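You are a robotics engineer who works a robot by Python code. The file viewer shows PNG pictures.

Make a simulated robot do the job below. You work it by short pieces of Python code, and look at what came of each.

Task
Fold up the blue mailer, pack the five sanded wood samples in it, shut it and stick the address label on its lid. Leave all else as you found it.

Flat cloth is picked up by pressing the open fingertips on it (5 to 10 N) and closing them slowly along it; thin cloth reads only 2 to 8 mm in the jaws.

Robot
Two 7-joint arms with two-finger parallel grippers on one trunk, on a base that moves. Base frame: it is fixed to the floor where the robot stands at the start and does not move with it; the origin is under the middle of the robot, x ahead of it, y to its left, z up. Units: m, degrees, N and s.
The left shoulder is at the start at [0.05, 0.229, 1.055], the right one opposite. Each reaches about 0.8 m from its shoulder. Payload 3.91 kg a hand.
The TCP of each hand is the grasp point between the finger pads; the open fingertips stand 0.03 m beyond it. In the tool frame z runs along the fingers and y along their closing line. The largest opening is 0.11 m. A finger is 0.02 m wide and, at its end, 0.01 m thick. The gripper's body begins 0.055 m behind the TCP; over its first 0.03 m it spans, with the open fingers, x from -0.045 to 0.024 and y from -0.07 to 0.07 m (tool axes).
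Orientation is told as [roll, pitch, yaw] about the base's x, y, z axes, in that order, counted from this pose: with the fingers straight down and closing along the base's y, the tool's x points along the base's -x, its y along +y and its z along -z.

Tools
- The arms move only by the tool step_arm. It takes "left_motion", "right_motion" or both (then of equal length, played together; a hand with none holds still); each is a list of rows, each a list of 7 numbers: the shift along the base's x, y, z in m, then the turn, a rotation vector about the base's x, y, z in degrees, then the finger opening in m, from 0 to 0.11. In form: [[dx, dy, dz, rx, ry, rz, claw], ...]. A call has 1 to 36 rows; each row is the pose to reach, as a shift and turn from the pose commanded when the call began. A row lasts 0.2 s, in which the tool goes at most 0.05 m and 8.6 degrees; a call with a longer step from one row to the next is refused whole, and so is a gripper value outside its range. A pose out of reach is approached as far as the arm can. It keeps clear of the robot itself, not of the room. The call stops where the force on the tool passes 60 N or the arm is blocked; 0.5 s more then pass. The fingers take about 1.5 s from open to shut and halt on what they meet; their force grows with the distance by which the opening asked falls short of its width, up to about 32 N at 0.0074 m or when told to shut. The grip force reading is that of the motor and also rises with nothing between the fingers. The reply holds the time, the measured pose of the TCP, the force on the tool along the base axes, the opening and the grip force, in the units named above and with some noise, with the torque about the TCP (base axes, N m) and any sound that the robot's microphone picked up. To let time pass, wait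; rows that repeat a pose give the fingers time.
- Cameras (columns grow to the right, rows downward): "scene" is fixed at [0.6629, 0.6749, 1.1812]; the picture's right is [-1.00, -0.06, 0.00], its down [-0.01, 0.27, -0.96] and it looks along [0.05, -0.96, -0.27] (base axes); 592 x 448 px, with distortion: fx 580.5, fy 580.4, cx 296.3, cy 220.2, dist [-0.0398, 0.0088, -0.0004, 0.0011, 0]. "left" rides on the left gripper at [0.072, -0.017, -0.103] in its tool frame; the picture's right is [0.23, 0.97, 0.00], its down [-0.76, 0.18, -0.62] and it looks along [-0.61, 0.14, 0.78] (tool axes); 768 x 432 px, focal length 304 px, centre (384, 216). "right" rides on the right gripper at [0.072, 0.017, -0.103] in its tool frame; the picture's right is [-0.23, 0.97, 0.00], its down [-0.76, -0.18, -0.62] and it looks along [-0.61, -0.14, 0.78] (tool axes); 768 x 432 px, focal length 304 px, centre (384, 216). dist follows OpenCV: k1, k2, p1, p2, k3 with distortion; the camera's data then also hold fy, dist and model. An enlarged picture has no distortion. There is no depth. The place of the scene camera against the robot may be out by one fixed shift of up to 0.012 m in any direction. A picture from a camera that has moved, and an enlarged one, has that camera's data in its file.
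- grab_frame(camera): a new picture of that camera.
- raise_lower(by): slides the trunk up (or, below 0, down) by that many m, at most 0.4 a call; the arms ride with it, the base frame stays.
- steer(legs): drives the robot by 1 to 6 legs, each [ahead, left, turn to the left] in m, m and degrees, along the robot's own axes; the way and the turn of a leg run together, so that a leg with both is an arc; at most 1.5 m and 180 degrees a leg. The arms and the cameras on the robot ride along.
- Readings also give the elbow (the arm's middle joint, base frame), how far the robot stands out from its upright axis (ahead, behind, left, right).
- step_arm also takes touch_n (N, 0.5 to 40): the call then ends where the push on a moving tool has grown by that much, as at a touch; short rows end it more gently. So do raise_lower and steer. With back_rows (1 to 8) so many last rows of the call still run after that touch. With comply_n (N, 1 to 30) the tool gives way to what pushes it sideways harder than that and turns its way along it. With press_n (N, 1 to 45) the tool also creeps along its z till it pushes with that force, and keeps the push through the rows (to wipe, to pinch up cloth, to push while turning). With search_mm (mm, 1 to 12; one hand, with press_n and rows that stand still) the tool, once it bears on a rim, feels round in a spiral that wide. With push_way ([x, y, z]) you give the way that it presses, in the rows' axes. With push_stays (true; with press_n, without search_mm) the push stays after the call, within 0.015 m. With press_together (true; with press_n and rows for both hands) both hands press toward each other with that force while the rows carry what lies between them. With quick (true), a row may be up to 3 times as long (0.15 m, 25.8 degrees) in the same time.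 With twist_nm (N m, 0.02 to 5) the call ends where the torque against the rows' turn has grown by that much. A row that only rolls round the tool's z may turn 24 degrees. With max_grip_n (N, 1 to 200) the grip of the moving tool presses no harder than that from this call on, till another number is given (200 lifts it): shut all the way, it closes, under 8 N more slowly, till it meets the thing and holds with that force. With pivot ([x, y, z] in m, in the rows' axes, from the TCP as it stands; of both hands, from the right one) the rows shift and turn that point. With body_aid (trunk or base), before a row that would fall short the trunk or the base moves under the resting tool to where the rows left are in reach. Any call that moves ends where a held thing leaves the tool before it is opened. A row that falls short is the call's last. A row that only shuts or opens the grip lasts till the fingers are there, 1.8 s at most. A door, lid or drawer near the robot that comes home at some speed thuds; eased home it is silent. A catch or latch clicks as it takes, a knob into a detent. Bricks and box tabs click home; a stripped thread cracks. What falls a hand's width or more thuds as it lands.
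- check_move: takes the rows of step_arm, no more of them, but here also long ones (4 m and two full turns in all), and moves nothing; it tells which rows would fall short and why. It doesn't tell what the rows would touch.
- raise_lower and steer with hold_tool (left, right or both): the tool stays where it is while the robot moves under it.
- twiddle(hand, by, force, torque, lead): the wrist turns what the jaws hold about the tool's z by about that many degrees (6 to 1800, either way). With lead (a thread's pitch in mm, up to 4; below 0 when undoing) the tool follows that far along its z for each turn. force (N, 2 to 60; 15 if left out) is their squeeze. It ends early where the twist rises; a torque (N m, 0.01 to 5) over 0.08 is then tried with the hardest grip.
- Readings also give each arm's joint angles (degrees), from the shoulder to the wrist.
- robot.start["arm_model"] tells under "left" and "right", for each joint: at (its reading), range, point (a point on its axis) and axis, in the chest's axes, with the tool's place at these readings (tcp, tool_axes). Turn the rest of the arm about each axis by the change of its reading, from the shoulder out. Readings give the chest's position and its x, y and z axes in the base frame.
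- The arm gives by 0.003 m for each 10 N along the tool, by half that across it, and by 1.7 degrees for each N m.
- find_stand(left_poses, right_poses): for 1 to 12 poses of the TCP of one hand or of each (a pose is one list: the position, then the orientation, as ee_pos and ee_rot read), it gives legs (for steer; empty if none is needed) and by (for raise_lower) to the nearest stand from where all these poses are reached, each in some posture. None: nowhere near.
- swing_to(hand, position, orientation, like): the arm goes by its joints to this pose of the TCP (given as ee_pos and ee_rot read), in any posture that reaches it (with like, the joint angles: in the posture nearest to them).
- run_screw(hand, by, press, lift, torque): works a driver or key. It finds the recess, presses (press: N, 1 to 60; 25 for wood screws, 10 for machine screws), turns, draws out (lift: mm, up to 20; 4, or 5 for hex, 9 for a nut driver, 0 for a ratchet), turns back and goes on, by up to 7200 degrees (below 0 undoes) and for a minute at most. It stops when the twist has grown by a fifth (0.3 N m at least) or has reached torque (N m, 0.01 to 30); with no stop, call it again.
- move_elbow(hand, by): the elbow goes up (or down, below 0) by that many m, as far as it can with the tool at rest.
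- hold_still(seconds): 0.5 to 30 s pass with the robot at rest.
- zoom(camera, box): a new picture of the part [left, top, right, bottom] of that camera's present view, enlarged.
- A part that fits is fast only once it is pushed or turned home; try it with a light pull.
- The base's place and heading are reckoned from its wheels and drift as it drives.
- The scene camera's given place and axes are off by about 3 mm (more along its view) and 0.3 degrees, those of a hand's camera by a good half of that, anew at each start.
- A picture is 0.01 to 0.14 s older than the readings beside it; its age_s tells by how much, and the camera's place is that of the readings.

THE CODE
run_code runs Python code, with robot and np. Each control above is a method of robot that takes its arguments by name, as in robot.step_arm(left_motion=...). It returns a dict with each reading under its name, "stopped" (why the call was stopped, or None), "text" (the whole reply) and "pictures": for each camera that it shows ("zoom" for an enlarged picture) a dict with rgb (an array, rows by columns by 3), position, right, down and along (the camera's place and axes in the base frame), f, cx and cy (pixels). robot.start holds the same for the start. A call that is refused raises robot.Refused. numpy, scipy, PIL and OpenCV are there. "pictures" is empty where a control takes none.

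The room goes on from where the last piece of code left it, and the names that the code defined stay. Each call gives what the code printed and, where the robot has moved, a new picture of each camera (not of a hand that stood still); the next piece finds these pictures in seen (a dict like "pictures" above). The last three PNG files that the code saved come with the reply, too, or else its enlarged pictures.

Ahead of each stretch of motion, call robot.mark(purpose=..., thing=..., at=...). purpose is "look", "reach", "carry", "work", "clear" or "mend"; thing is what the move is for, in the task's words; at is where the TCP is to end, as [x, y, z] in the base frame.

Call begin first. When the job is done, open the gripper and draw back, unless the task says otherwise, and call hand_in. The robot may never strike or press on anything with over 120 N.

Request:
begin()

```text
The code runs in /workdir/runs/start0.
clock: 0.0
left_ee_pos: [0.4099, -0.0722, 0.9426]
left_ee_rot: [0.0, 0.0, -0.1]
left_force: [-0.2, 0.7, 0.2]
left_moment: [0.03, 0.01, 0.0]
left_opening: 0.11
left_grasp_force: 0.1
left_joint angles: [79.7, -2.6, -63.8, 85.4, 76.3, -115.2, 82.5]
left_elbow: [0.3555, 0.1948, 1.0073]
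right_ee_pos: [0.2907, -0.383, 1.0416]
right_ee_rot: [-0.1, 0.1, -0.1]
right_force: [0.0, -0.1, 0.5]
right_moment: [0.0, 0.03, -0.02]
right_opening: 0.1103
right_grasp_force: 0.1
right_joint angles: [19.9, 127.4, -5.4, 120.9, 129.0, -86.4, 21.1]
right_elbow: [0.0048, -0.4732, 1.2362]
trunk travel left (down, up): [-0.275, 0.228]
robot x, y, heading: [-0.0009, 0.0001, 0.0]
stands out: [0.455, 0.295, 0.295, 0.549]
chest position: [-0.0005, 0.0007, 1.0556]
chest axes: [[1.0, 0.0, 0.0], [0.0, 1.0, 0.0], [0.0, 0.0, 1.0]]
at 0 s; pictures: scene, right, left
```

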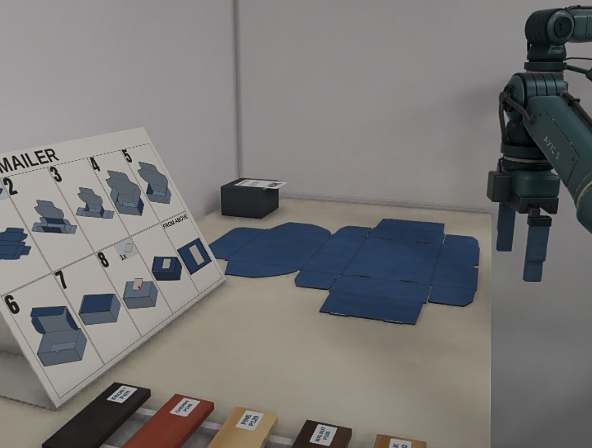

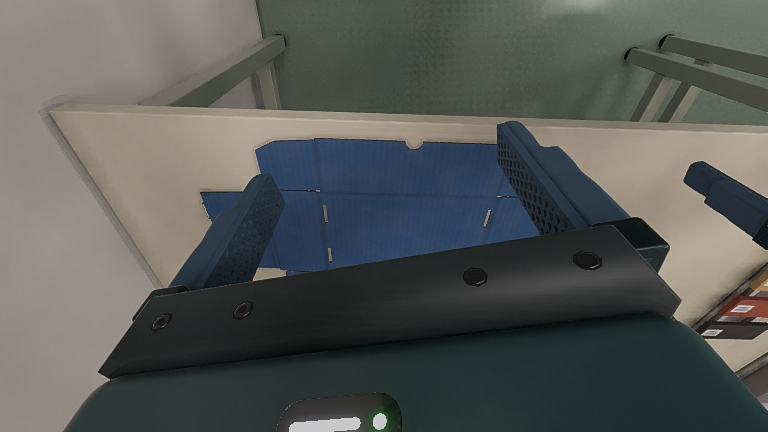

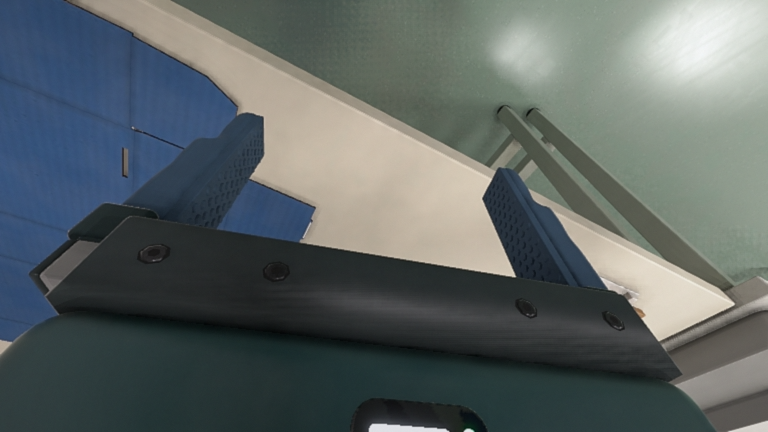

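```python
import json
from PIL import Image
print(robot.start.keys())
for k,v in robot.start.items():
    if k not in ('pictures','text'): print(k, v)
for k,v in robot.start['pictures'].items():
    print(k, {a:b for a,b in v.items() if a!='rgb'})
def zm(cam, box, name=None):
    r=robot.zoom(camera=cam, box=box)
    p=r['pictures']['zoom']
    if name: Image.fromarray(p['rgb']).save(name)
    return p
z1=zm('scene',[0,120,230,300],'z1.png')
z2=zm('scene',[0,230,230,410],'z2.png')
z3=zm('scene',[195,165,495,345],'z3.png')
print(z1['rgb'].shape, {a:b for a,b in z1.items() if a!='rgb'})
```

```text
dict_keys(['stopped', 'text', 'clock', 'left_ee_pos', 'left_ee_rot', 'left_force', 'left_moment', 'left_opening', 'left_grasp_force', 'left_joint angles', 'left_elbow', 'right_ee_pos', 'right_ee_rot', 'right_force', 'right_moment', 'right_opening', 'right_grasp_force', 'right_joint angles', 'right_elbow', 'trunk travel left (down, up)', 'robot x, y, heading', 'stands out', 'chest position', 'chest axes', 'pictures', 'arm_model'])
stopped None
clock 0.0
left_ee_pos [0.4099, -0.0722, 0.9426]
left_ee_rot [0.0, 0.0, -0.1]
left_force [-0.2, 0.7, 0.2]
left_moment [0.03, 0.01, 0.0]
left_opening 0.11
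left_grasp_force 0.1
left_joint angles [79.7, -2.6, -63.8, 85.4, 76.3, -115.2, 82.5]
left_elbow [0.3555, 0.1948, 1.0073]
right_ee_pos [0.2907, -0.383, 1.0416]
right_ee_rot [-0.1, 0.1, -0.1]
right_force [0.0, -0.1, 0.5]
right_moment [0.0, 0.03, -0.02]
right_opening 0.1103
right_grasp_force 0.1
right_joint angles [19.9, 127.4, -5.4, 120.9, 129.0, -86.4, 21.1]
right_elbow [0.0048, -0.4732, 1.2362]
trunk travel left (down, up) [-0.275, 0.228]
robot x, y, heading [-0.0009, 0.0001, 0.0]
stands out [0.455, 0.295, 0.295, 0.549]
chest position [-0.0005, 0.0007, 1.0556]
chest axes [[1.0, 0.0, 0.0], [0.0, 1.0, 0.0], [0.0, 0.0, 1.0]]
arm_model {'left': {'at': [79.68, -2.63, -63.84, 85.37, 76.33, -115.17, 82.53], 'range': [[-66.0, 170.0], [-23.0, 147.0], [-147.0, 147.0], [2.0, 144.0], [-164.0, 164.0], [-115.0, 115.0], [-172.0, 172.0]], 'point': [[0.05, 0.1646, 0.0], [0.05, 0.229, 0.0], [0.1414, 0.2247, -0.0166], [0.3554, 0.1969, -0.0466], [0.3863, 0.1112, -0.0101], [0.4103, -0.0718, 0.0766], [0.4103, -0.0718, 0.0216]], 'axis': [[0.0, -1.0, 0.0], [0.1791, 0.0, 0.9838], [-0.9828, 0.0459, 0.1789], [-0.1806, -0.4403, -0.8795], [-0.1177, 0.8974, -0.4252], [-0.9915, -0.13, 0.0001], [0.0001, -0.0001, 1.0]], 'slides': [False, False, False, False, False, False, False], 'tcp': [0.4103, -0.0718, -0.1134], 'tool_axes': [[-1.0, 0.0, 0.0001], [0.0, 1.0, 0.0001], [-0.0001, 0.0001, -1.0]]}, 'right': {'at': [19.87, 127.45, -5.36, 120.93, 129.04, -86.35, 21.11], 'range': [[-66.0, 170.0], [-23.0, 147.0], [-147.0, 147.0], [2.0, 144.0], [-164.0, 164.0], [-115.0, 115.0], [-172.0, 172.0]], 'point': [[0.05, -0.1646, 0.0], [0.05, -0.229, 0.0], [0.0308, -0.3028, 0.0532], [0.0052, -0.4762, 0.1827], [0.1009, -0.4559, 0.1891], [0.2908, -0.3826, 0.1762], [0.2908, -0.3826, 0.1212]], 'axis': [[0.0, -1.0, 0.0], [-0.9405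, 0.0, -0.3398], [-0.2066, -0.7939, 0.5719], [-0.1808, 0.6054, 0.7751], [0.931, 0.3594, -0.0635], [0.3601, -0.9329, 0.0], [0.0001, 0.0001, -1.0]], 'slides': [False, False, False, False, False, False, False], 'tcp': [0.2908, -0.3826, -0.0138], 'tool_axes': [[-1.0, 0.0, -0.0001], [0.0, 1.0, 0.0001], [0.0001, 0.0001, -1.0]]}}
scene {'position': array([0.6629, 0.6749, 1.1812]), 'right': array([-0.9984, -0.056 ,  0.    ]), 'down': array([-0.015 ,  0.268 , -0.9633]), 'along': array([ 0.0539, -0.9618, -0.2684]), 'f': 580.5, 'cx': 296.3, 'cy': 220.2, 'fy': 580.4, 'dist': array([-0.0398,  0.0088, -0.0004,  0.0011,  0.    ]), 'model': 'radial', 'age_s': 0.022}
right {'position': array([ 0.2175, -0.3662,  1.1447]), 'right': array([ 2.283e-01,  9.735e-01, -9.000e-04]), 'down': array([ 0.7614, -0.1779,  0.6234]), 'along': array([ 0.6069, -0.143 , -0.7818]), 'f': 304.0, 'cx': 384.0, 'cy': 216.0, 'age_s': 0.026}
left {'position': array([ 0.3378, -0.0883,  1.0456]), 'right': array([-2.272e-01,  9.738e-01,  5.000e-04]), 'down': array([0.7615, 0.1772, 0.6236]), 'along': array([ 0.6071,  0.1421, -0.7818]), 'f': 304.0, 'cx': 384.0, 'cy': 216.0, 'age_s': 0.025}
(450, 592, 3) {'position': array([0.6629, 0.6749, 1.1812]), 'right': array([-0.9984, -0.056 ,  0.    ]), 'down': array([-0.015 ,  0.268 , -0.9633]), 'along': array([ 0.0539, -0.9618, -0.2684]), 'f': 1435.1, 'cx': 749.0, 'cy': 250.5, 'age_s': 0.022}
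at 0 s; pictures: z1.png, z2.png, z3.png
```

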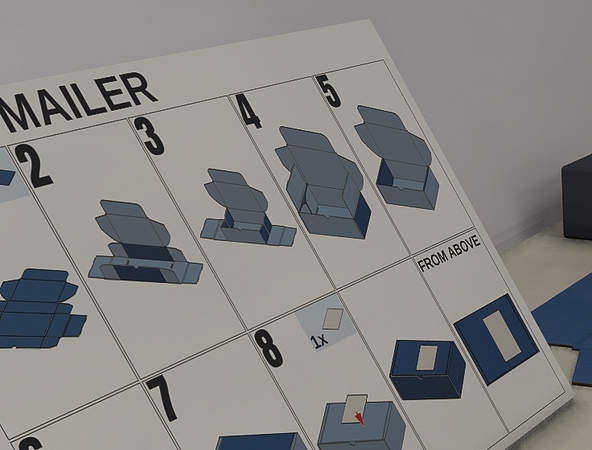

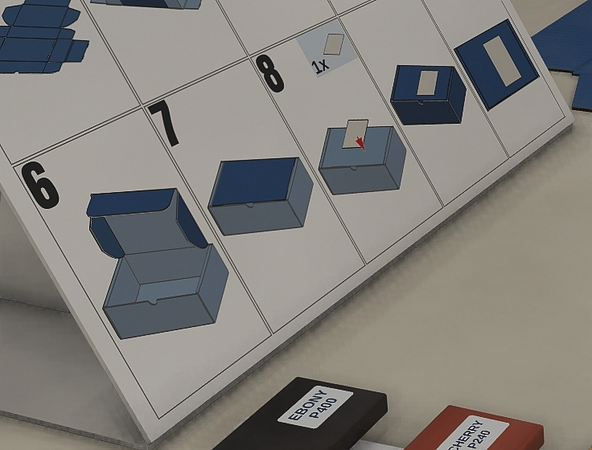

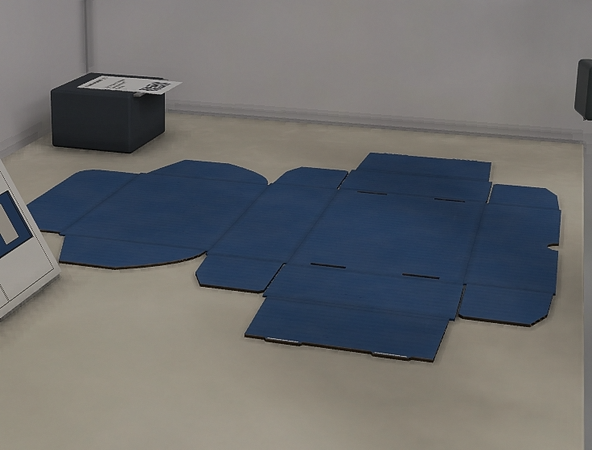

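```python
z1=zm('scene',[0,165,100,265],'z1.png')
z2=zm('scene',[80,145,180,245],'z2.png')
z3=zm('scene',[20,275,130,375],'z3.png')
```

```text
at 0 s; pictures: z1.png, z2.png, z3.png
```

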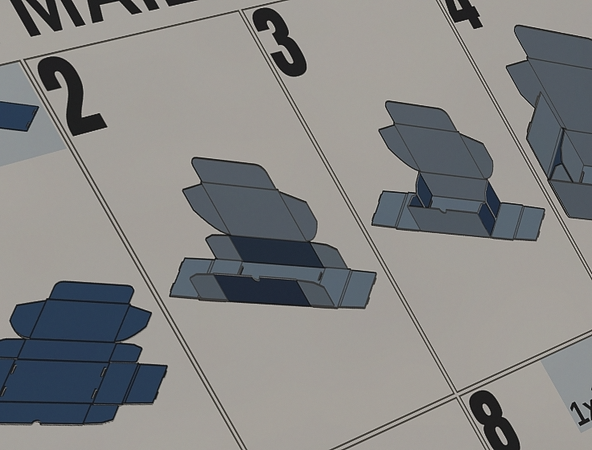

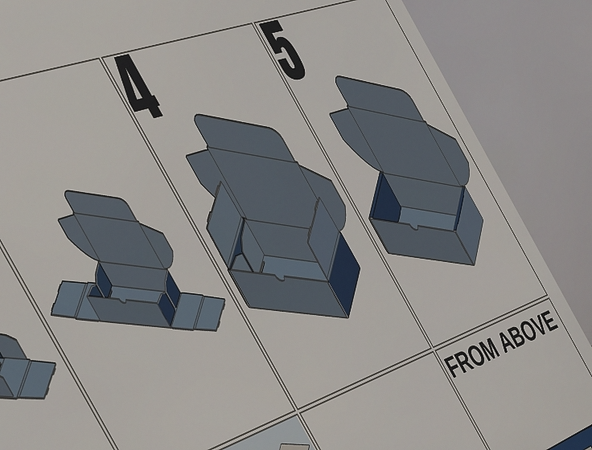

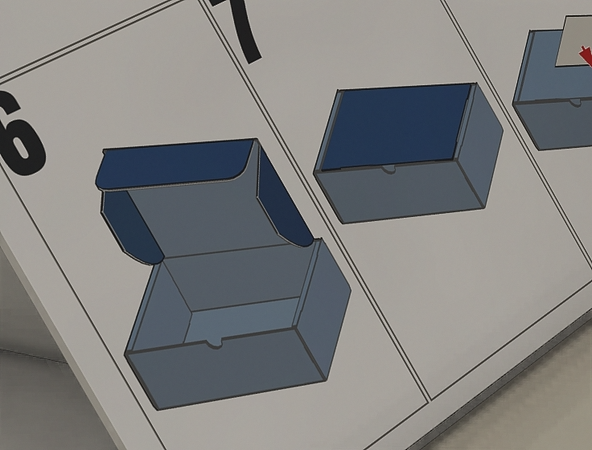

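```python
z1=zm('scene',[110,220,220,320],'z1.png')
z2=zm('scene',[205,160,305,230],'z2.png')
z3=zm('scene',[40,340,470,448],'z3.png')
```

```text
at 0 s; pictures: z1.png, z2.png, z3.png
```

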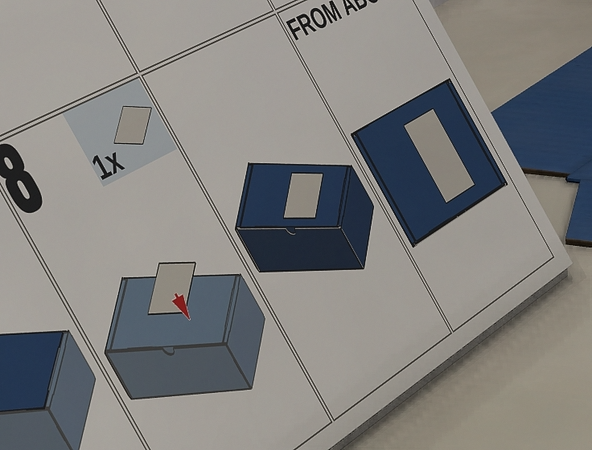

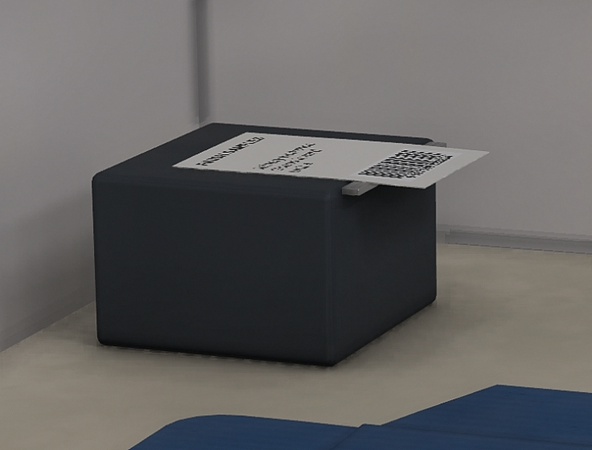

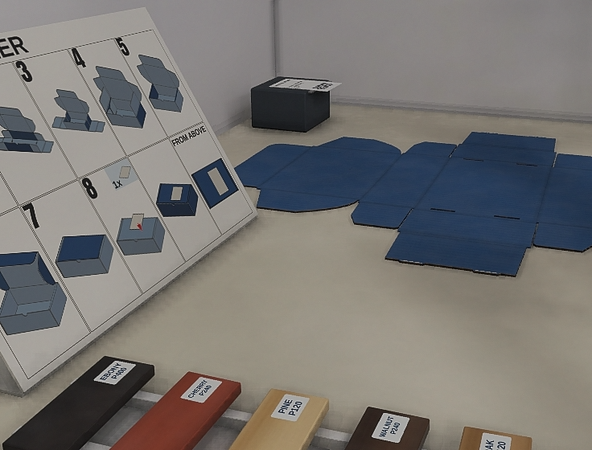

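```python
import cv2
def ray(p,u,v):
    if 'dist' in p and p['dist'] is not None:
        K=np.array([[p['f'],0,p['cx']],[0,p.get('fy',p['f']),p['cy']],[0,0,1]])
        x,y=cv2.undistortPoints(np.array([[[u,v]]],float),K,np.array(p['dist']))[0,0]
    else:
        x=(u-p['cx'])/p['f']; y=(v-p['cy'])/p['f']
    d=np.array(p['along'])+x*np.array(p['right'])+y*np.array(p['down'])
    return np.array(p['position'],float), d/np.linalg.norm(d)
def onz(p,u,v,z):
    o,d=ray(p,u,v); return o+d*(z-o[2])/d[2]
def onplane(p,u,v,pt,n):
    o,d=ray(p,u,v); n=np.array(n,float); return o+d*((np.array(pt)-o)@n)/(d@n)
def proj(p,X):
    X=np.atleast_2d(np.array(X,float))-np.array(p['position'])
    x=X@np.array(p['right']); y=X@np.array(p['down']); z=X@np.array(p['along'])
    x=x/z;y=y/z
    if 'dist' in p and p['dist'] is not None:
        k1,k2,p1,p2,k3=p['dist']; r2=x*x+y*y; s=1+k1*r2+k2*r2**2+k3*r2**3
        x,y=x*s+2*p1*x*y+p2*(r2+2*x*x), y*s+p1*(r2+2*y*y)+2*p2*x*y
    return np.stack([p['cx']+p['f']*x,p['cy']+p.get('fy',p['f'])*y],1)
def tri(*obs):
    A=np.zeros((3,3));b=np.zeros(3);rs=[]
    for p,u,v in obs:
        o,d=ray(p,u,v);M=np.eye(3)-np.outer(d,d);A+=M;b+=M@o;rs.append((o,d))
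    X=np.linalg.solve(A,b)
    return X,[round(float(np.linalg.norm(np.cross(X-o,d))),4) for o,d in rs]
np.set_printoptions(precision=4,suppress=True)
zr=zm('right',[190,110,540,300],'z1.png')
zl=zm('left',[0,0,350,260],'z2.png')
zs=zm('scene',[330,205,490,335],'z3.png')
print(zr['rgb'].shape,zl['rgb'].shape,zs['rgb'].shape)
```

```text
(432, 768, 3) (432, 768, 3) (450, 592, 3)
at 0 s; pictures: z1.png, z2.png, z3.png
```

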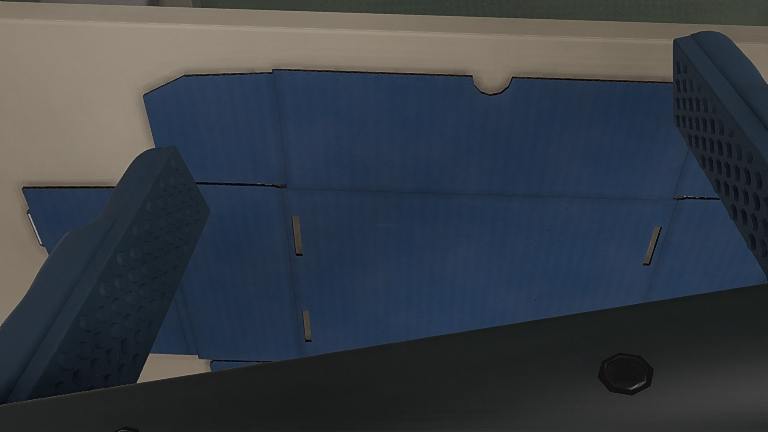

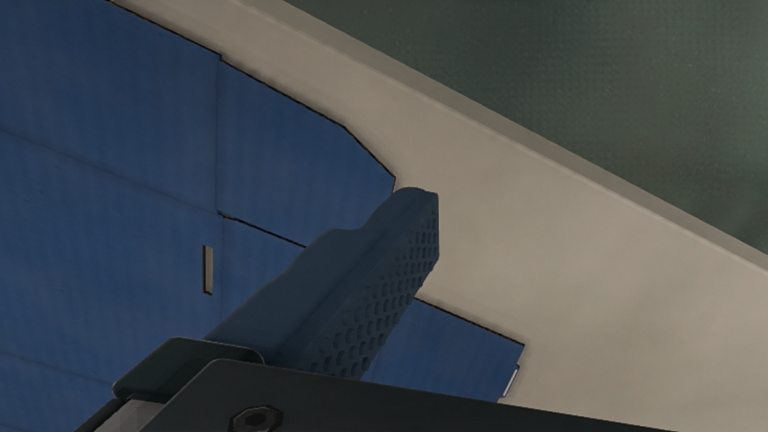

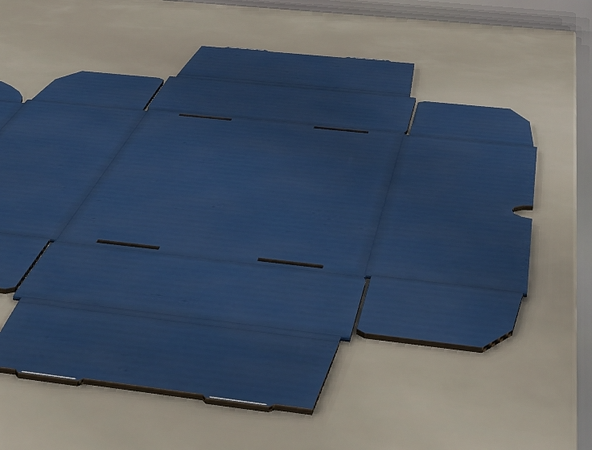

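```python
# front-left slot, near end (small x) ; far end
print('FL slot near',tri((zr,658,227),(zl,208,246),(zs,322,266)))
print('FL slot far',tri((zr,647,264),(zl,208,294),(zs,258,259)))
print('FR slot near',tri((zr,296,215),(zs,368,131)))
print('FR slot far',tri((zr,298,255),(zs,314,127)))
print('BR slot near',tri((zr,306,310),(zs,232,119)))
print('BR slot far',tri((zr,308,341),(zs,180,114)))
print('front wall L corner',tri((zl,221,54),(zs,527,294)))
print('front wall R corner',tri((zr,273,70),(zs,537,147)))
print('L flap corner',tri((zl,524,345),(zs,313,410)))
print('R flap corner',tri((zr,23,187),(zs,414,63)))
print('base FL',tri((zr,675,199),(zl,219,213),(zs,368,277)))
print('base FR',tri((zr,286,186),(zs,407,134)))
```

```text
FL slot near (array([ 0.504 , -0.2802,  0.8048]), [0.0009, 0.0018, 0.0011])
FL slot far (array([ 0.535 , -0.2881,  0.8048]), [0.0005, 0.0013, 0.0011])
FR slot near (array([ 0.4432, -0.5037,  0.8062]), [0.0011, 0.0011])
FR slot far (array([ 0.4748, -0.514 ,  0.8052]), [0.0006, 0.0006])
BR slot near (array([ 0.5239, -0.5258,  0.8058]), [0.0006, 0.0006])
BR slot far (array([ 0.5553, -0.5355,  0.8053]), [0.0008, 0.0008])
front wall L corner (array([ 0.4085, -0.2488,  0.8051]), [0.0013, 0.0013])
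front wall R corner (array([ 0.3475, -0.4818,  0.8056]), [0.0001, 0.0001])
L flap corner (array([ 0.5311, -0.1137,  0.8049]), [0.0011, 0.0011])
R flap corner (array([ 0.3858, -0.66  ,  0.8056]), [0.0015, 0.0015])
base FL (array([ 0.4833, -0.2695,  0.8045]), [0.0016, 0.0015, 0.0006])
base FR (array([ 0.4205, -0.5018,  0.8058]), [0.0004, 0.0004])
at 0 s; pictures: none, as the robot has not moved
```

```python
from PIL import ImageDraw
def rect(p,org,ang,ur,vr,z,s=1500):
    # picture: up = +u (box depth axis), left = +v
    a=np.radians(ang); U=np.array([np.cos(a),np.sin(a),0]);V=np.array([-np.sin(a),np.cos(a),0])
    H=int((ur[1]-ur[0])*s);W=int((vr[1]-vr[0])*s)
    uu,vv=np.meshgrid(ur[1]-np.arange(H)/s, vr[1]-np.arange(W)/s, indexing='ij')
    X=np.array([org[0],org[1],z])+uu.reshape(-1,1)*U+vv.reshape(-1,1)*V
    q=proj(p,X).astype(np.float32)
    front=((X-np.array(p['position']))@np.array(p['along']))>0
    q[~front]=-10
    return cv2.remap(np.ascontiguousarray(p['rgb']),q[:,0].reshape(H,W),q[:,1].reshape(H,W),cv2.INTER_CUBIC)
def grid(img,ur,vr,s,step=0.05):
    im=Image.fromarray(img);d=ImageDraw.Draw(im)
    for u in np.arange(np.ceil(ur[0]/step)*step,ur[1],step):
        y=(ur[1]-u)*s; d.line([(0,y),(12,y)],fill='yellow'); d.text((14,y-5),'%.2f'%u,fill='yellow')
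        for v in np.arange(np.ceil(vr[0]/step)*step,vr[1],step):
            x=(vr[1]-v)*s; d.point([(x,y),(x+1,y),(x-1,y),(x,y+1),(x,y-1)],fill='yellow')
    for v in np.arange(np.ceil(vr[0]/step)*step,vr[1],step):
        x=(vr[1]-v)*s; d.line([(x,0),(x,12)],fill='yellow'); d.text((x-10,14),'%.2f'%v,fill='yellow')
    return im
def bright(img,g=0.6):
    return (255*(img/255.)**g).astype(np.uint8)
zA=zm('scene',[330,205,490,335]); zB=zm('scene',[200,205,360,325])
org=np.array([0.452,-0.3857]);ang=-15.1
ur=(-0.12,0.5);vr=(-0.33,0.33);s=1600
a=rect(zA,org,ang,ur,vr,0.805,s);b=rect(zB,org,ang,ur,vr,0.805,s)
m=(a.sum(2)>0)[...,None]; m=cv2.erode(m.astype(np.uint8),np.ones((9,9)))[...,None]>0
grid(bright(np.where(m,a,b)),ur,vr,s).save('top.png')
```

```text
at 0 s; pictures: top.png
```

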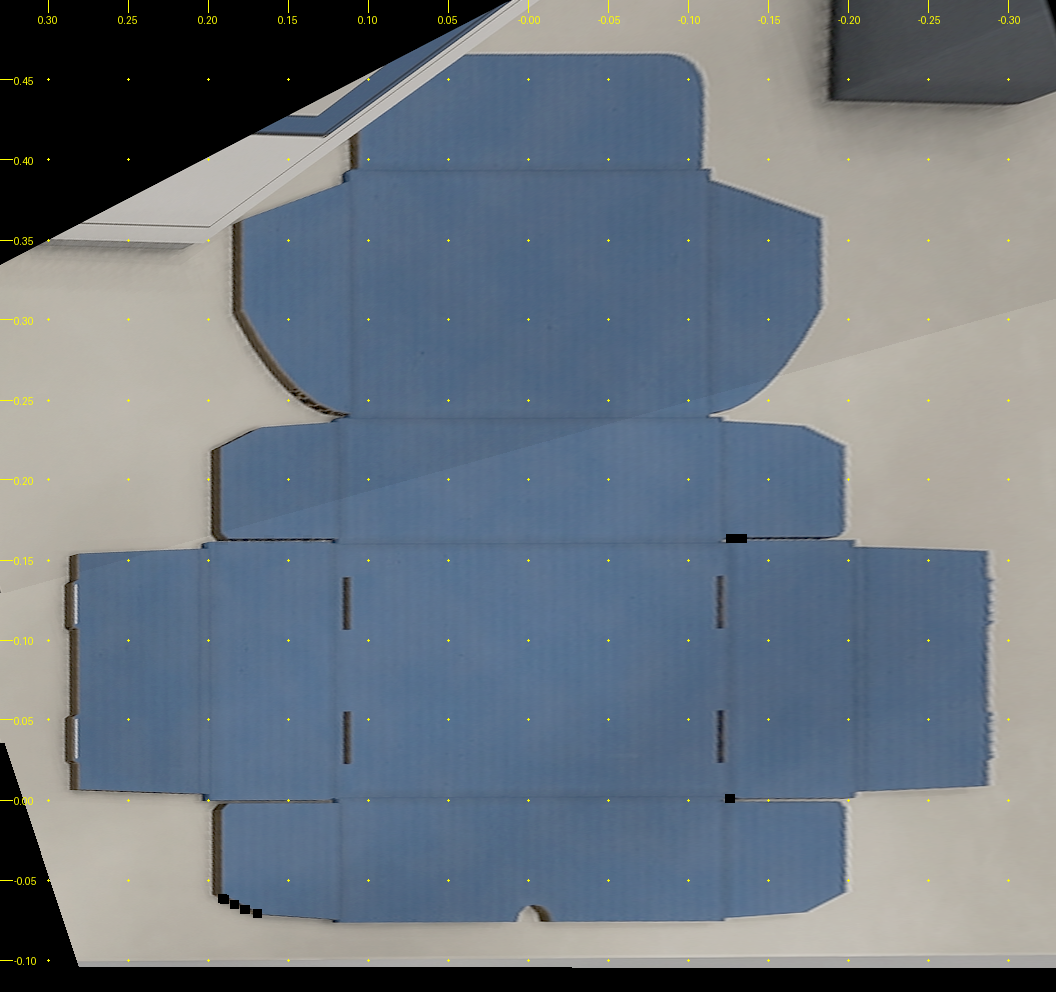

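```python
z=zm('scene',[470,190,590,290]); Image.fromarray(bright(z['rgb'])).save('z1.png')
z=zm('scene',[310,270,430,335]); Image.fromarray(bright(z['rgb'])).save('z2.png')
z=zm('right',[660,140,768,260]); Image.fromarray(bright(z['rgb'])).save('z3.png')
S=robot.start['pictures']['scene']
a=np.radians(-15.1); U=np.array([np.cos(a),np.sin(a),0]);V=np.array([-np.sin(a),np.cos(a),0]);W=np.array([0,0,1.])
O=np.array([0.452,-0.3857,0.802])-0.002*V
Rb=np.stack([U,V,W],1)
def B(X): return (np.array(X)-O)@Rb
def Wd(x): return O+Rb@np.array(x,float)
for n,(u,v,z) in dict(ebony=(130,386,.83),cherry=(193,399,.83),pine=(255,411,.83),walnut=(328,424,.83),oak=(400,437,.83),boardR=(225,283,.802),boardL=(57,408,.802),disp1=(221,215,.802),disp2=(261,219,.802),disp3=(279,208,.802),edge1=(491,440,.802),edge2=(491,215,.802),backcorner=(240,196,.802)).items():
    print(n,B(onz(S,u,v,z)))
print(B([0,0,0]))
```

```text
ebony [0.2829 0.5979 0.028 ]
cherry [0.2039 0.5981 0.028 ]
pine [0.1325 0.5973 0.028 ]
walnut [0.0548 0.595  0.028 ]
oak [-0.0168  0.5936  0.028 ]
boardR [0.3446 0.218  0.    ]
boardL [0.3633 0.6263 0.    ]
disp1 [ 0.5501 -0.1979  0.    ]
disp2 [ 0.4405 -0.1944  0.    ]
disp3 [ 0.4357 -0.3105  0.    ]
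edge1 [-0.1029  0.531   0.    ]
edge2 [-0.0962 -0.4117  0.    ]
backcorner [ 0.5891 -0.4057  0.    ]
[-0.5369  0.2566 -0.802 ]
at 0 s; pictures: z1.png, z2.png, z3.png
```

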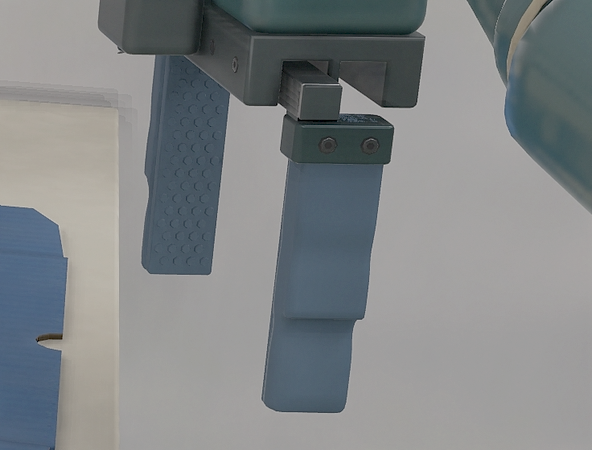

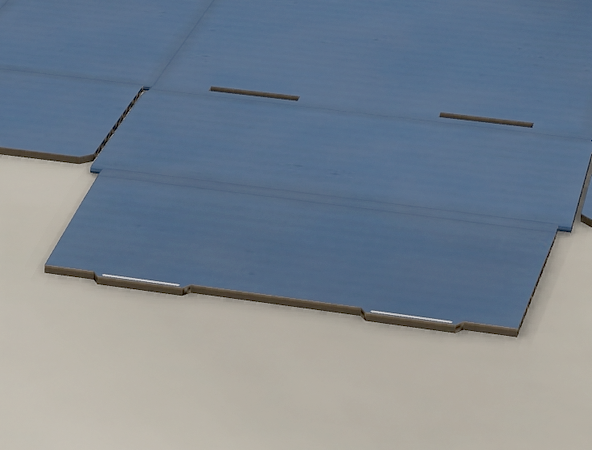

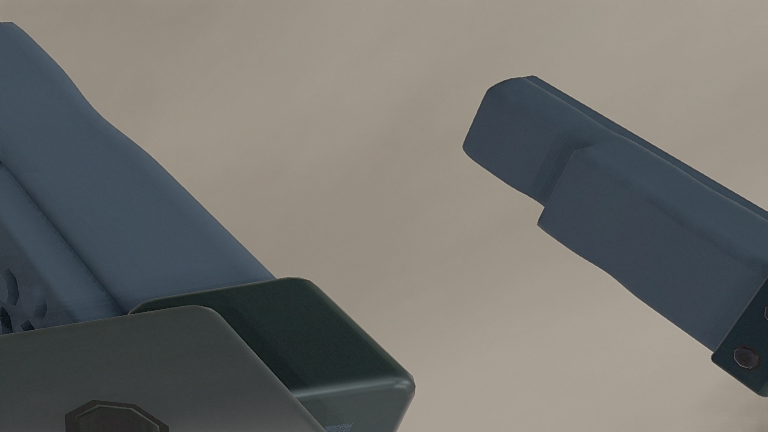

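```python
import time
R0=robot.start['pictures']['right'];L0=robot.start['pictures']['left']
for n,(p,u,v,z) in dict(wallfloor1=(R0,258,2,0),wallfloor2=(R0,263,35,0),legR=(R0,281,42,0),legL1=(R0,630,55,0),legL2=(R0,666,43,0),tabcorner=(R0,52,110,.802),tabside=(R0,160,285,.802),edgeR=(R0,400,120,.802),legL1b=(L0,503,112,0),legL2b=(L0,532,113,0),tabLcorner=(L0,733,303,.802)).items():
    print(n,B(onz(p,u,v,z)))
z=zm('right',[0,0,320,180]); Image.fromarray(bright(z['rgb'])).save('z1.png')
z=zm('left',[480,150,768,400]); Image.fromarray(bright(z['rgb'])).save('z2.png')
z=zm('scene',[380,0,592,250]); Image.fromarray(bright(z['rgb'])).save('z3.png')
```

```text
wallfloor1 [-0.15   -0.4276 -0.802 ]
wallfloor2 [-0.0615 -0.4311 -0.802 ]
legR [-0.0433 -0.3759 -0.802 ]
legL1 [-0.0438  0.7978 -0.802 ]
legL2 [-0.0828  0.8977 -0.802 ]
tabcorner [-0.0986 -0.4113  0.    ]
tabside [ 0.2105 -0.4208  0.    ]
edgeR [-0.1003 -0.0178  0.    ]
legL1b [-0.053   0.7994 -0.802 ]
legL2b [-0.0978  0.8903 -0.802 ]
tabLcorner [-0.1056  0.8302  0.    ]
at 0 s; pictures: z1.png, z2.png, z3.png
```

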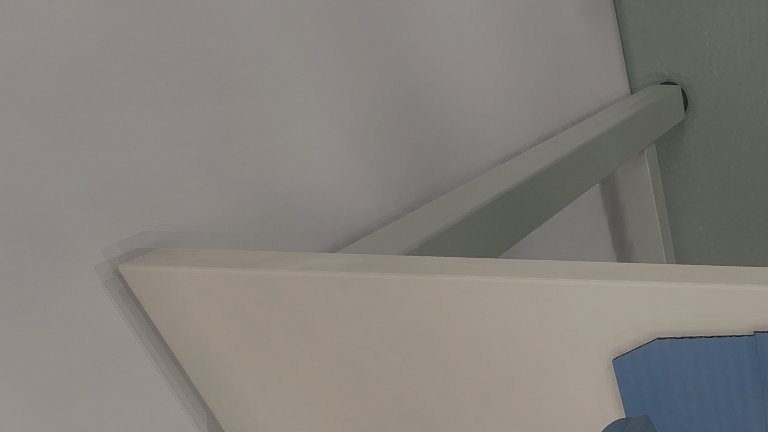

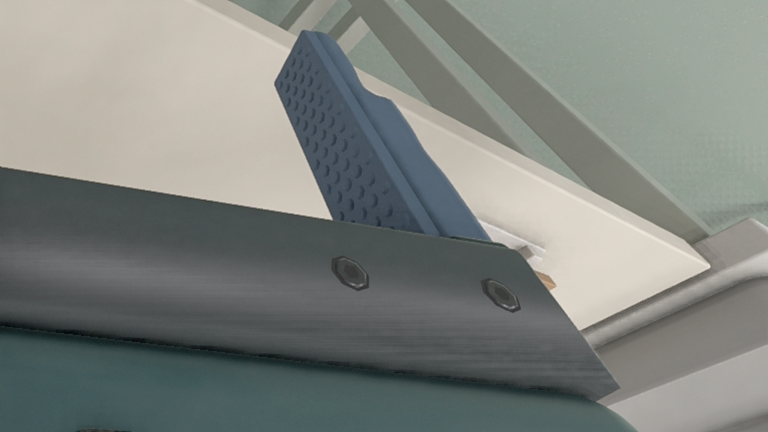

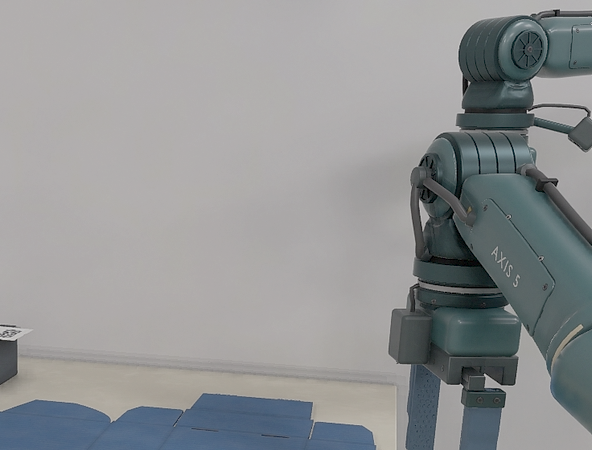

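```python
from scipy.spatial.transform import Rotation as Rot, Slerp
from scipy.optimize import least_squares
AM=robot.start['arm_model']
R00=np.diag([-1.,1,-1])
def rv(v): return Rot.from_rotvec(np.radians(v)).as_matrix()
def R_from_rpy(r): return Rot.from_euler('xyz',r,degrees=True).as_matrix()@R00
def rpy_from_R(R): return Rot.from_matrix(R@R00).as_euler('xyz',degrees=True)
def fk(h,q):
    m=AM[h];R=np.eye(3);t=np.zeros(3);pts=[]
    for i in range(7):
        p=np.array(m['point'][i]);a=np.array(m['axis'][i]);a=a/np.linalg.norm(a)
        pts.append(R@p+t)
        Ri=rv(a*(q[i]-m['at'][i]))
        t=t+R@(p-Ri@p);R=R@Ri
    return R@np.array(m['tcp'])+t, R@np.array(m['tool_axes']).T, np.array(pts)
ST=dict(robot.start)
def upd(r):
    for k,v in r.items():
        if k not in('pictures',): ST[k]=v
    return r
def chest():
    return np.array(ST['chest position']),np.array(ST['chest axes']).T
def ik(h,p,R,q0,ch=None,wq=0.0003,elb=None):
    c,Rc=ch if ch is not None else chest()
    pc=Rc.T@(p-c);Rt=Rc.T@R;rg=np.array(AM[h]['range']);q0=np.clip(np.array(q0,float),rg[:,0]+1.01,rg[:,1]-1.01)
    def f(q):
        P,Rr,pts=fk(h,q)
        e=[(P-pc)*10,Rot.from_matrix(Rr@Rt.T).as_rotvec()*2,(q-q0)*wq]
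        return np.concatenate(e)
    s=least_squares(f,q0,bounds=(rg[:,0]+1,rg[:,1]-1),x_scale=30)
    P,Rr,pts=fk(h,s.x)
    return s.x,np.linalg.norm(P-pc),np.degrees(np.linalg.norm(Rot.from_matrix(Rr@Rt.T).as_rotvec())),c+pts@Rc.T
# table frame (u ahead, v left, w up); poses are kept in this frame
def pose(h):
    return B(ST[h+'_ee_pos']), Rb.T@R_from_rpy(ST[h+'_ee_rot'])
def ori(yaw=0,tu=0,tv=0):
    # yaw about vertical, then fingers tilted toward +u by tu and toward +v by tv (deg)
    return rv([tv,0,0])@rv([0,-tu,0])@rv([0,0,yaw])@R00
def tip2tcp(tip,R,off=(0,0,0.03)): return np.array(tip,float)-R@np.array(off,float)
def show():
    for h in('left','right'):
        p,R=pose(h)
        print(h,'tip',p+R[:,2]*0.03,'z',R[:,2].round(3),'x',R[:,0].round(3),'open',ST[h+'_opening'],'gf',ST[h+'_grasp_force'],'F',(np.array(ST[h+'_force'])@Rb).round(1),'elbow',B(ST[h+'_elbow']).round(3),'q',ST[h+'_joint angles'])
    print('stopped',ST['stopped'],'chest',B(ST['chest position']).round(3),'clock',ST['clock'])
for h,tip,R in [('right',(0.125,-0.04,0.003),ori()),('right',(0.05,0.03,0.003),ori()),('left',(-0.135,0.145,-0.02),ori(0,45)),('left',(-0.03,0.145,0.04),ori(0,45))]:
    q,e,er,pts=ik(h,Wd(tip2tcp(tip,R)),Rb@R,ST[h+'_joint angles'])
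    print(h,q.round(0),round(e,4),round(er,2),'elbow',B(pts[3]),'wrist',B(pts[5]))
show()
```

```text
right [-65. 146.  14.  54. 150. -63.   4.] 0.0006 0.14 elbow [-0.1503 -0.0508  0.3457] wrist [ 0.124  -0.04    0.2232]
right [-52. 145.  15.  84. 136. -52.  26.] 0.0 0.0 elbow [-0.1775 -0.0639  0.3956] wrist [0.05  0.03  0.223]
left [  73.  -20. -102.   93.   30.  -94.  101.] 0.0 0.01 elbow [-0.2549  0.4419  0.1666] wrist [-0.2906  0.145   0.1356]
left [ 80. -21. -92.  76.  36. -84.  85.] 0.0 0.0 elbow [-0.2467  0.4393  0.2042] wrist [-0.1856  0.145   0.1956]
left tip [-0.1223  0.2937  0.1106] z [ 0.  0. -1.] x [-0.966 -0.259  0.   ] open 0.11 gf 0.1 F [-0.4  0.6  0.2] elbow [-0.244  0.537  0.205] q [79.7, -2.6, -63.8, 85.4, 76.3, -115.2, 82.5]
right tip [-0.1565 -0.0375  0.2096] z [-0.001 -0.002 -1.   ] x [-0.966 -0.259  0.002] open 0.1103 gf 0.1 F [ 0.  -0.1  0.5] elbow [-0.409 -0.199  0.434] q [19.9, 127.4, -5.4, 120.9, 129.0, -86.4, 21.1]
stopped None chest [-0.538  0.257  0.254] clock 0.0
at 0 s; pictures: none, as the robot has not moved
```

```python
print(AM['left']['axis'][0],AM['right']['axis'][0])
for h in('left','right'):
    print(h,[ (fk(h,q)[2][3].round(2),fk(h,q)[0].round(2)) for q in ([0,0,0,2,0,0,0],[60,30,0,60,0,0,0],[60,30,-50,60,0,0,0],[60,30,50,60,0,0,0])])
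def iks(h,tip,R,ch=None,n=40,seed=0,off=(0,0,0.03)):
    rg=np.array(AM[h]['range']);rng=np.random.default_rng(seed);out=[]
    for i in range(n):
        q0=rg[:,0]+(rg[:,1]-rg[:,0])*(0.15+0.7*rng.random(7))
        q,e,er,pts=ik(h,Wd(tip2tcp(tip,R,off)),Rb@R,q0,ch)
        if e<0.001 and er<0.5: out.append((np.min(np.minimum(q-rg[:,0],rg[:,1]-q)),q,B(pts[3])))
    out.sort(key=lambda x:-x[0]);return out
for dz in (0,0.1):
    c,Rc=chest();ch=(c+[0,0,dz],Rc)
    for h,tip,R in [('right',(0.125,-0.04,0.003),ori()),('left',(-0.135,0.145,-0.02),ori(0,45))]:
        print(dz,h)
        for m,q,e in iks(h,tip,R,ch,n=20)[:6]: print('  ',round(m),q.round(0),e.round(2))
```

```text
[0.0, -1.0, 0.0] [0.0, -1.0, 0.0]
left [(array([ 0.07,  0.23, -0.31]), array([ 0.07,  0.23, -0.8 ])), (array([ 0.29,  0.38, -0.12]), array([0.7 , 0.52, 0.13])), (array([ 0.3 ,  0.37, -0.13]), array([ 0.76,  0.23, -0.09])), (array([ 0.28,  0.4 , -0.12]), array([0.47, 0.8 , 0.08]))]
right [(array([ 0.07, -0.23, -0.31]), array([ 0.07, -0.23, -0.8 ])), (array([ 0.29, -0.38, -0.12]), array([ 0.7 , -0.52,  0.13])), (array([ 0.3 , -0.37, -0.13]), array([ 0.76, -0.23, -0.09])), (array([ 0.28, -0.4 , -0.12]), array([ 0.47, -0.8 ,  0.08]))]
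0 right
   35 [  97.   49. -112.   54.  104.  -80.   17.] [-0.16 -0.11  0.27]
   23 [ 97.   0. 113.  54.  70.  77. 145.] [-0.13  0.11  0.29]
   22 [ 103.    3.  125.   54. -123.  -71.  -32.] [-0.13  0.1   0.31]
   21 [ 84.  -2.  85.  54. -82. -90. -36.] [-0.13  0.12  0.22]
   10 [  87.   51.  -91.   54.  -89.   86. -162.] [-0.17 -0.11  0.24]
   10 [  62.   41.  -32.   54.   49. -105.   11.] [-0.17 -0.08  0.16]
0 left
   4 [ 67. -19. -98.  93.  24. -97.  95.] [-0.26  0.44  0.14]
   2 [ 30. -21. -76.  93. -15. -99.  60.] [-0.37  0.41  0.01]
   1 [  81.  -22. -107.   93. -143.   89.  -72.] [-0.25  0.43  0.21]
   1 [  81.  -22. -107.   93. -143.   89.  -72.] [-0.25  0.43  0.21]
   1 [ 25. -22. -73.  93. -21. -98.  55.] [-0.39  0.39  0.  ]
   1 [  81.  -22. -107.   93.   37.  -89.  108.] [-0.25  0.43  0.21]
0.1 right
   38 [  84.   45. -109.   46.  103.  -70.   14.] [-0.15 -0.09  0.32]
   25 [ 85.   3. 114.  46.  77.  70. 147.] [-0.12  0.1   0.32]
   24 [ 72.   1.  82.  46. 109.  84. 148.] [-0.14  0.1   0.26]
   24 [ 75.   1.  88.  46. -77. -81. -33.] [-0.13  0.1   0.27]
   21 [ 54.  37. -29.  46.  44. -94.   8.] [-0.17 -0.07  0.22]
   20 [ 53.  35. -25.  46.  40. -95.   6.] [-0.17 -0.06  0.21]
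0.1 left
   7 [  48.  -16. -100.   83.    5.  -88.   90.] [-0.31  0.44  0.16]
   5 [ 19. -18. -75.  83. -26. -82.  61.] [-0.43  0.41  0.08]
   2 [  65.  -21. -114.   83. -157.   84.  -73.] [-0.27  0.43  0.23]
   1 [  65.  -22. -115.   83.   24.  -83.  107.] [-0.27  0.43  0.23]
   1 [  66.  -22. -115.   83.   24.  -83.  108.] [-0.27  0.43  0.23]
   1 [  6. -22. -65.  83. -38. -76.  50.] [-0.48  0.37  0.08]
at 0 s; pictures: none, as the robot has not moved
```

```python
Rh=ori(0)
q1,e,er,pts=ik('right',Wd(tip2tcp((0.12,-0.04,0.04),Rh)),Rb@Rh,[80,55,-85,60,95,-85,17]);print(q1.round(0),e,B(pts[3]))
q0=np.array(ST['right_joint angles']);c,Rc=chest()
for s in np.linspace(0,1,9):
    P,R,pts=fk('right',q0+(q1-q0)*s);print(B(c+Rc@(P+0.03*R[:,2])).round(3),(Rb.T@Rc@R[:,2]).round(2),'elbow',B(c+Rc@pts[3]).round(2))
Rp=ori(0,45)@rv([28,0,0]);print(Rp[:,2])
Rp=ori(0,45)@rv([-28,0,0]);print(Rp[:,2])
for sw in (-28,28):
  Rp=ori(0,45)@rv([sw,0,0])
  if Rp[1,2]<0:
    for tip in [(-0.135,0.145,-0.02),(-0.03,0.145,0.04)]:
        q,e,er,pts=ik('left',Wd(tip2tcp(tip,Rp)),Rb@Rp,ST['left_joint angles']);print(sw,q.round(0),round(e,4),B(pts[3]),B(pts[5]))
```

```text
[ 89.  52. -87.  56.  88. -92.  19.] 2.485609684068671e-06 [-0.1695 -0.1206  0.2514]
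[-0.157 -0.037  0.21 ] [-0.  0. -1.] elbow [-0.41 -0.2   0.44]
[-0.121 -0.074  0.2  ] [ 0.06  0.14 -0.99] elbow [-0.41 -0.23  0.39]
[-0.087 -0.104  0.174] [ 0.1   0.25 -0.96] elbow [-0.39 -0.25  0.34]
[-0.054 -0.118  0.136] [ 0.1   0.32 -0.94] elbow [-0.36 -0.25  0.29]
[-0.02  -0.115  0.094] [ 0.07  0.35 -0.93] elbow [-0.33 -0.24  0.26]
[ 0.014 -0.099  0.057] [ 0.03  0.34 -0.94] elbow [-0.29 -0.23  0.23]
[ 0.049 -0.076  0.032] [-0.01  0.28 -0.96] elbow [-0.24 -0.2   0.22]
[ 0.083 -0.055  0.025] [-0.03  0.17 -0.99] elbow [-0.2  -0.16  0.23]
[ 0.12 -0.04  0.04] [ 0.  0. -1.] elbow [-0.17 -0.12  0.25]
[ 0.6243 -0.4695 -0.6243]
[ 0.6243  0.4695 -0.6243]
28 [ 59.   1. -92. 108.  17. -67.  85.] 0.0 [-0.2891  0.5475  0.0929] [-0.2723  0.2483  0.1174]
28 [ 67.  -3. -81.  90.  33. -60.  69.] 0.0 [-0.2644  0.5297  0.135 ] [-0.1674  0.2483  0.1774]
at 0 s; pictures: none, as the robot has not moved
```

```python
CMD={}
def sync(h=None):
    for k in ([h] if h else ['left','right']):
        p,R=pose(k);CMD[k]=[p,R,CMD[k][2] if k in CMD else min(0.11,ST[k+'_opening'])]
sync()
def ctip(h): return CMD[h][0]+0.03*CMD[h][1][:,2]
def mtip(h):
    p,R=pose(h);return p+0.03*R[:,2]
def ang(Ra,Rc): return np.degrees(np.linalg.norm(Rot.from_matrix(Rc@Ra.T).as_rotvec()))
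def slerp(Ra,Rc,s): return Rot.from_rotvec(s*Rot.from_matrix(Rc@Ra.T).as_rotvec()).as_matrix()@Ra
def path(h,wps,v=0.15,wd=35,n=None,ease=True):
    # wps: list of (tip,R,opening); None keeps the previous one. returns dense list of (tip,R,open), one per row
    P=[(ctip(h),CMD[h][1],CMD[h][2])]
    for w in wps:
        w=list(w)+[None]*(3-len(w))
        P.append((np.array(w[0],float) if w[0] is not None else P[-1][0], w[1] if w[1] is not None else P[-1][1], w[2] if w[2] is not None else P[-1][2]))
    T=[0]
    for a_,b_ in zip(P[:-1],P[1:]):
        d=max(np.linalg.norm(b_[0]-a_[0]),np.linalg.norm(b_[0]-0.03*b_[1][:,2]-a_[0]+0.03*a_[1][:,2]))
        T.append(T[-1]+max(d/v,ang(a_[1],b_[1])/wd,abs(b_[2]-a_[2])/0.075,1e-4))
    N=int(np.ceil(T[-1]/0.2-1e-6)); e=1 if (ease and N>=3) else 0
    N=max(N+e,1)
    if n: N=max(N,n)
    wts=np.ones(N)
    if e: wts[0]=wts[-1]=0.5
    ts=np.cumsum(wts)/wts.sum()*T[-1]
    out=[]
    for t in ts:
        i=min(max(np.searchsorted(T,t-1e-9)-1,0),len(P)-2);s=min(1,(t-T[i])/(T[i+1]-T[i]))
        out.append((P[i][0]+(P[i+1][0]-P[i][0])*s,slerp(P[i][1],P[i+1][1],s),P[i][2]+(P[i+1][2]-P[i][2])*s))
    return out
def torows(h,dense):
    p0,R0_,_=CMD[h];rows=[]
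    for tip,R,o in dense:
        d=Rb@(tip-0.03*R[:,2]-p0);r=Rb@np.degrees(Rot.from_matrix(R@R0_.T).as_rotvec())
        rows.append([round(float(x),5) for x in (*d,*r,min(max(o,0),0.11))])
    return rows
def pad(d,n): return d+[d[-1]]*(n-len(d))
def args_(L,R):
    n=max(len(L or []),len(R or []));a={}
    if L:a['left_motion']=torows('left',pad(L,n))
    if R:a['right_motion']=torows('right',pad(R,n))
    return a
def check(L=None,R=None):
    r=robot.check_move(**args_(L,R));print('check:',r['text'][:900]);return r
LAST={}
def run(L=None,R=None,quiet=False,**kw):
    r=robot.step_arm(**args_(L,R),**kw);upd(r);LAST.update(r['pictures'])
    for h,d in(('left',L),('right',R)):
        if not d: continue
        tip,Rr,o=d[-1];p=tip-0.03*Rr[:,2]
        CMD[h]=[p,Rr,o]
        mp,mR=pose(h)
        if r['stopped'] or 'press_n' in kw or 'comply_n' in kw or np.linalg.norm(mp-p)>0.005 or ang(mR,Rr)>3:
            CMD[h]=[mp,mR,o]
    if not quiet:
        extra=[l for l in r['text'].split('\n') if not l.startswith(('left_','right_','clock','trunk travel','robot x','stands out','chest'))]
        print(' | '.join(extra))
    return r
def mark(purpose,thing,tip,R=None):
    tip=np.array(tip,float)
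    at=Wd(tip-0.03*(R[:,2] if R is not None else np.array([0,0,-1.])))
    robot.mark(purpose=purpose,thing=thing,at=[round(float(x),3) for x in at])
def swing(h,tip,R,like=None):
    kw=dict(hand=h,position=[float(x) for x in Wd(tip2tcp(tip,R))],orientation=[float(x) for x in rpy_from_R(Rb@R)])
    if like is not None: kw['like']=[float(x) for x in like]
    r=upd(robot.swing_to(**kw));sync(h);return r
mark('reach','blue mailer',(0.12,-0.04,0.003))
swing('right',(0.12,-0.04,0.06),Rh,q1)
show()
r=run(R=path('right',[((0.12,-0.04,0.012),Rh)]))
r=run(R=path('right',[((0.12,-0.04,-0.004),Rh)],v=0.01,ease=False),touch_n=4)
show()
```

```text
left tip [-0.1224  0.2935  0.1106] z [ 0.  0. -1.] x [-0.966 -0.259  0.   ] open 0.11 gf 0.1 F [-0.5 -0.4 -0.6] elbow [-0.244  0.539  0.204] q [79.7, -2.8, -63.5, 85.3, 76.2, -115.5, 82.5]
right tip [ 0.119  -0.0409  0.0587] z [-0.002  0.002 -1.   ] x [-1.     0.002  0.002] open 0.1103 gf 0.0 F [0.1 0.2 0.2] elbow [-0.169 -0.12   0.249] q [89.4, 51.8, -82.4, 56.2, 85.8, -95.7, 19.5]
stopped None chest [-0.537  0.257  0.252] clock 3.0
right joints allow a turn about the tool's z of: [150.0, -190.0]
right joints allow a turn about the tool's z of: [150.0, -190.0] | stopped in row 8 (right hand): the force on the tool changed by as much as was asked; the commanded pose now lies on the row's line, as far along as the tool got
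left tip [-0.1224  0.2937  0.1106] z [ 0.  0. -1.] x [-0.966 -0.259  0.   ] open 0.11 gf 0.1 F [-0.5 -0.8  0.1] elbow [-0.244  0.539  0.204] q [79.7, -2.8, -63.5, 85.3, 76.2, -115.5, 82.5]
right tip [ 0.121  -0.0394  0.0004] z [ 0.002 -0.002 -1.   ] x [-1.    -0.002 -0.002] open 0.1103 gf 0.1 F [-1.  -0.3  0.8] elbow [-0.166 -0.118  0.228] q [82.6, 51.3, -81.9, 55.8, 84.9, -89.3, 19.1]
stopped stopped in row 8 (right hand): the force on the tool changed by as much as was asked; the commanded pose now lies on the row's line, as far along as the tool got chest [-0.537  0.257  0.252] clock 6.3
at 6 s; pictures: scene, right
```

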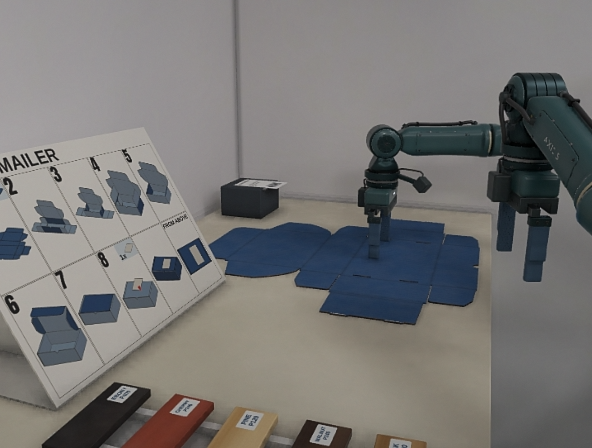

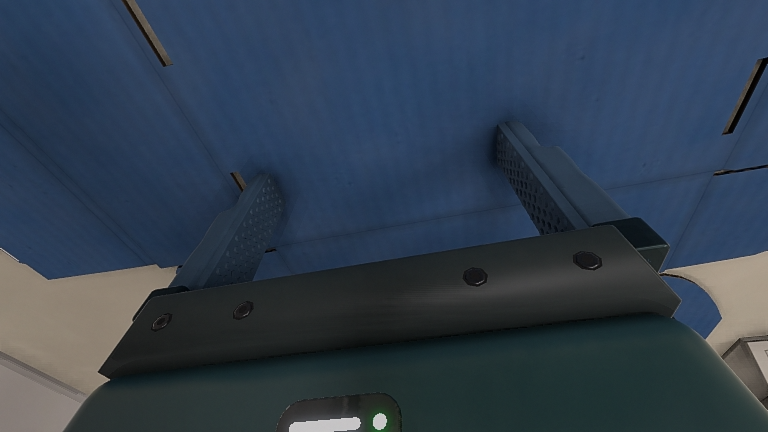

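```python
pr=seen['right']
print('FL far',B(tri((pr,762,58),(zs,258,259))[0]),tri((pr,762,58),(zs,258,259))[1])
for n,obs in dict(FRfar=((pr,168,65),(zr,298,255)),BRnear=((pr,235,172),(zr,306,310))).items():
    X,e=tri(*obs);print(n,B(X),e)
ur=(-0.05,0.25);vr=(-0.2,0.2);s=2200
a_=rect(pr,O,-15.1,ur,vr,0.803,s);grid(bright(a_),ur,vr,s,0.02).save('top.png')
z=zm('scene',[340,170,440,270]); 
im=Image.fromarray(bright(z['rgb']));d=ImageDraw.Draw(im)
p,R=pose('right')
for sy in(-1,1):
  for x in(-.01,.01):
    for y in (0.055,0.065):
        u,v=proj(z,Wd(p+R@np.array([x,sy*y,0.03])))[0];d.ellipse([u-2,v-2,u+2,v+2],fill='red')
im.save('z1.png')
```

```text
FL far [0.0789 0.1027 0.0074] [0.0237, 0.0237]
FRfar [ 0.057  -0.1159 -0.0005] [0.0008, 0.0008]
BRnear [ 0.1085 -0.1149 -0.0003] [0.0004, 0.0004]
at 6 s; pictures: top.png, z1.png
```

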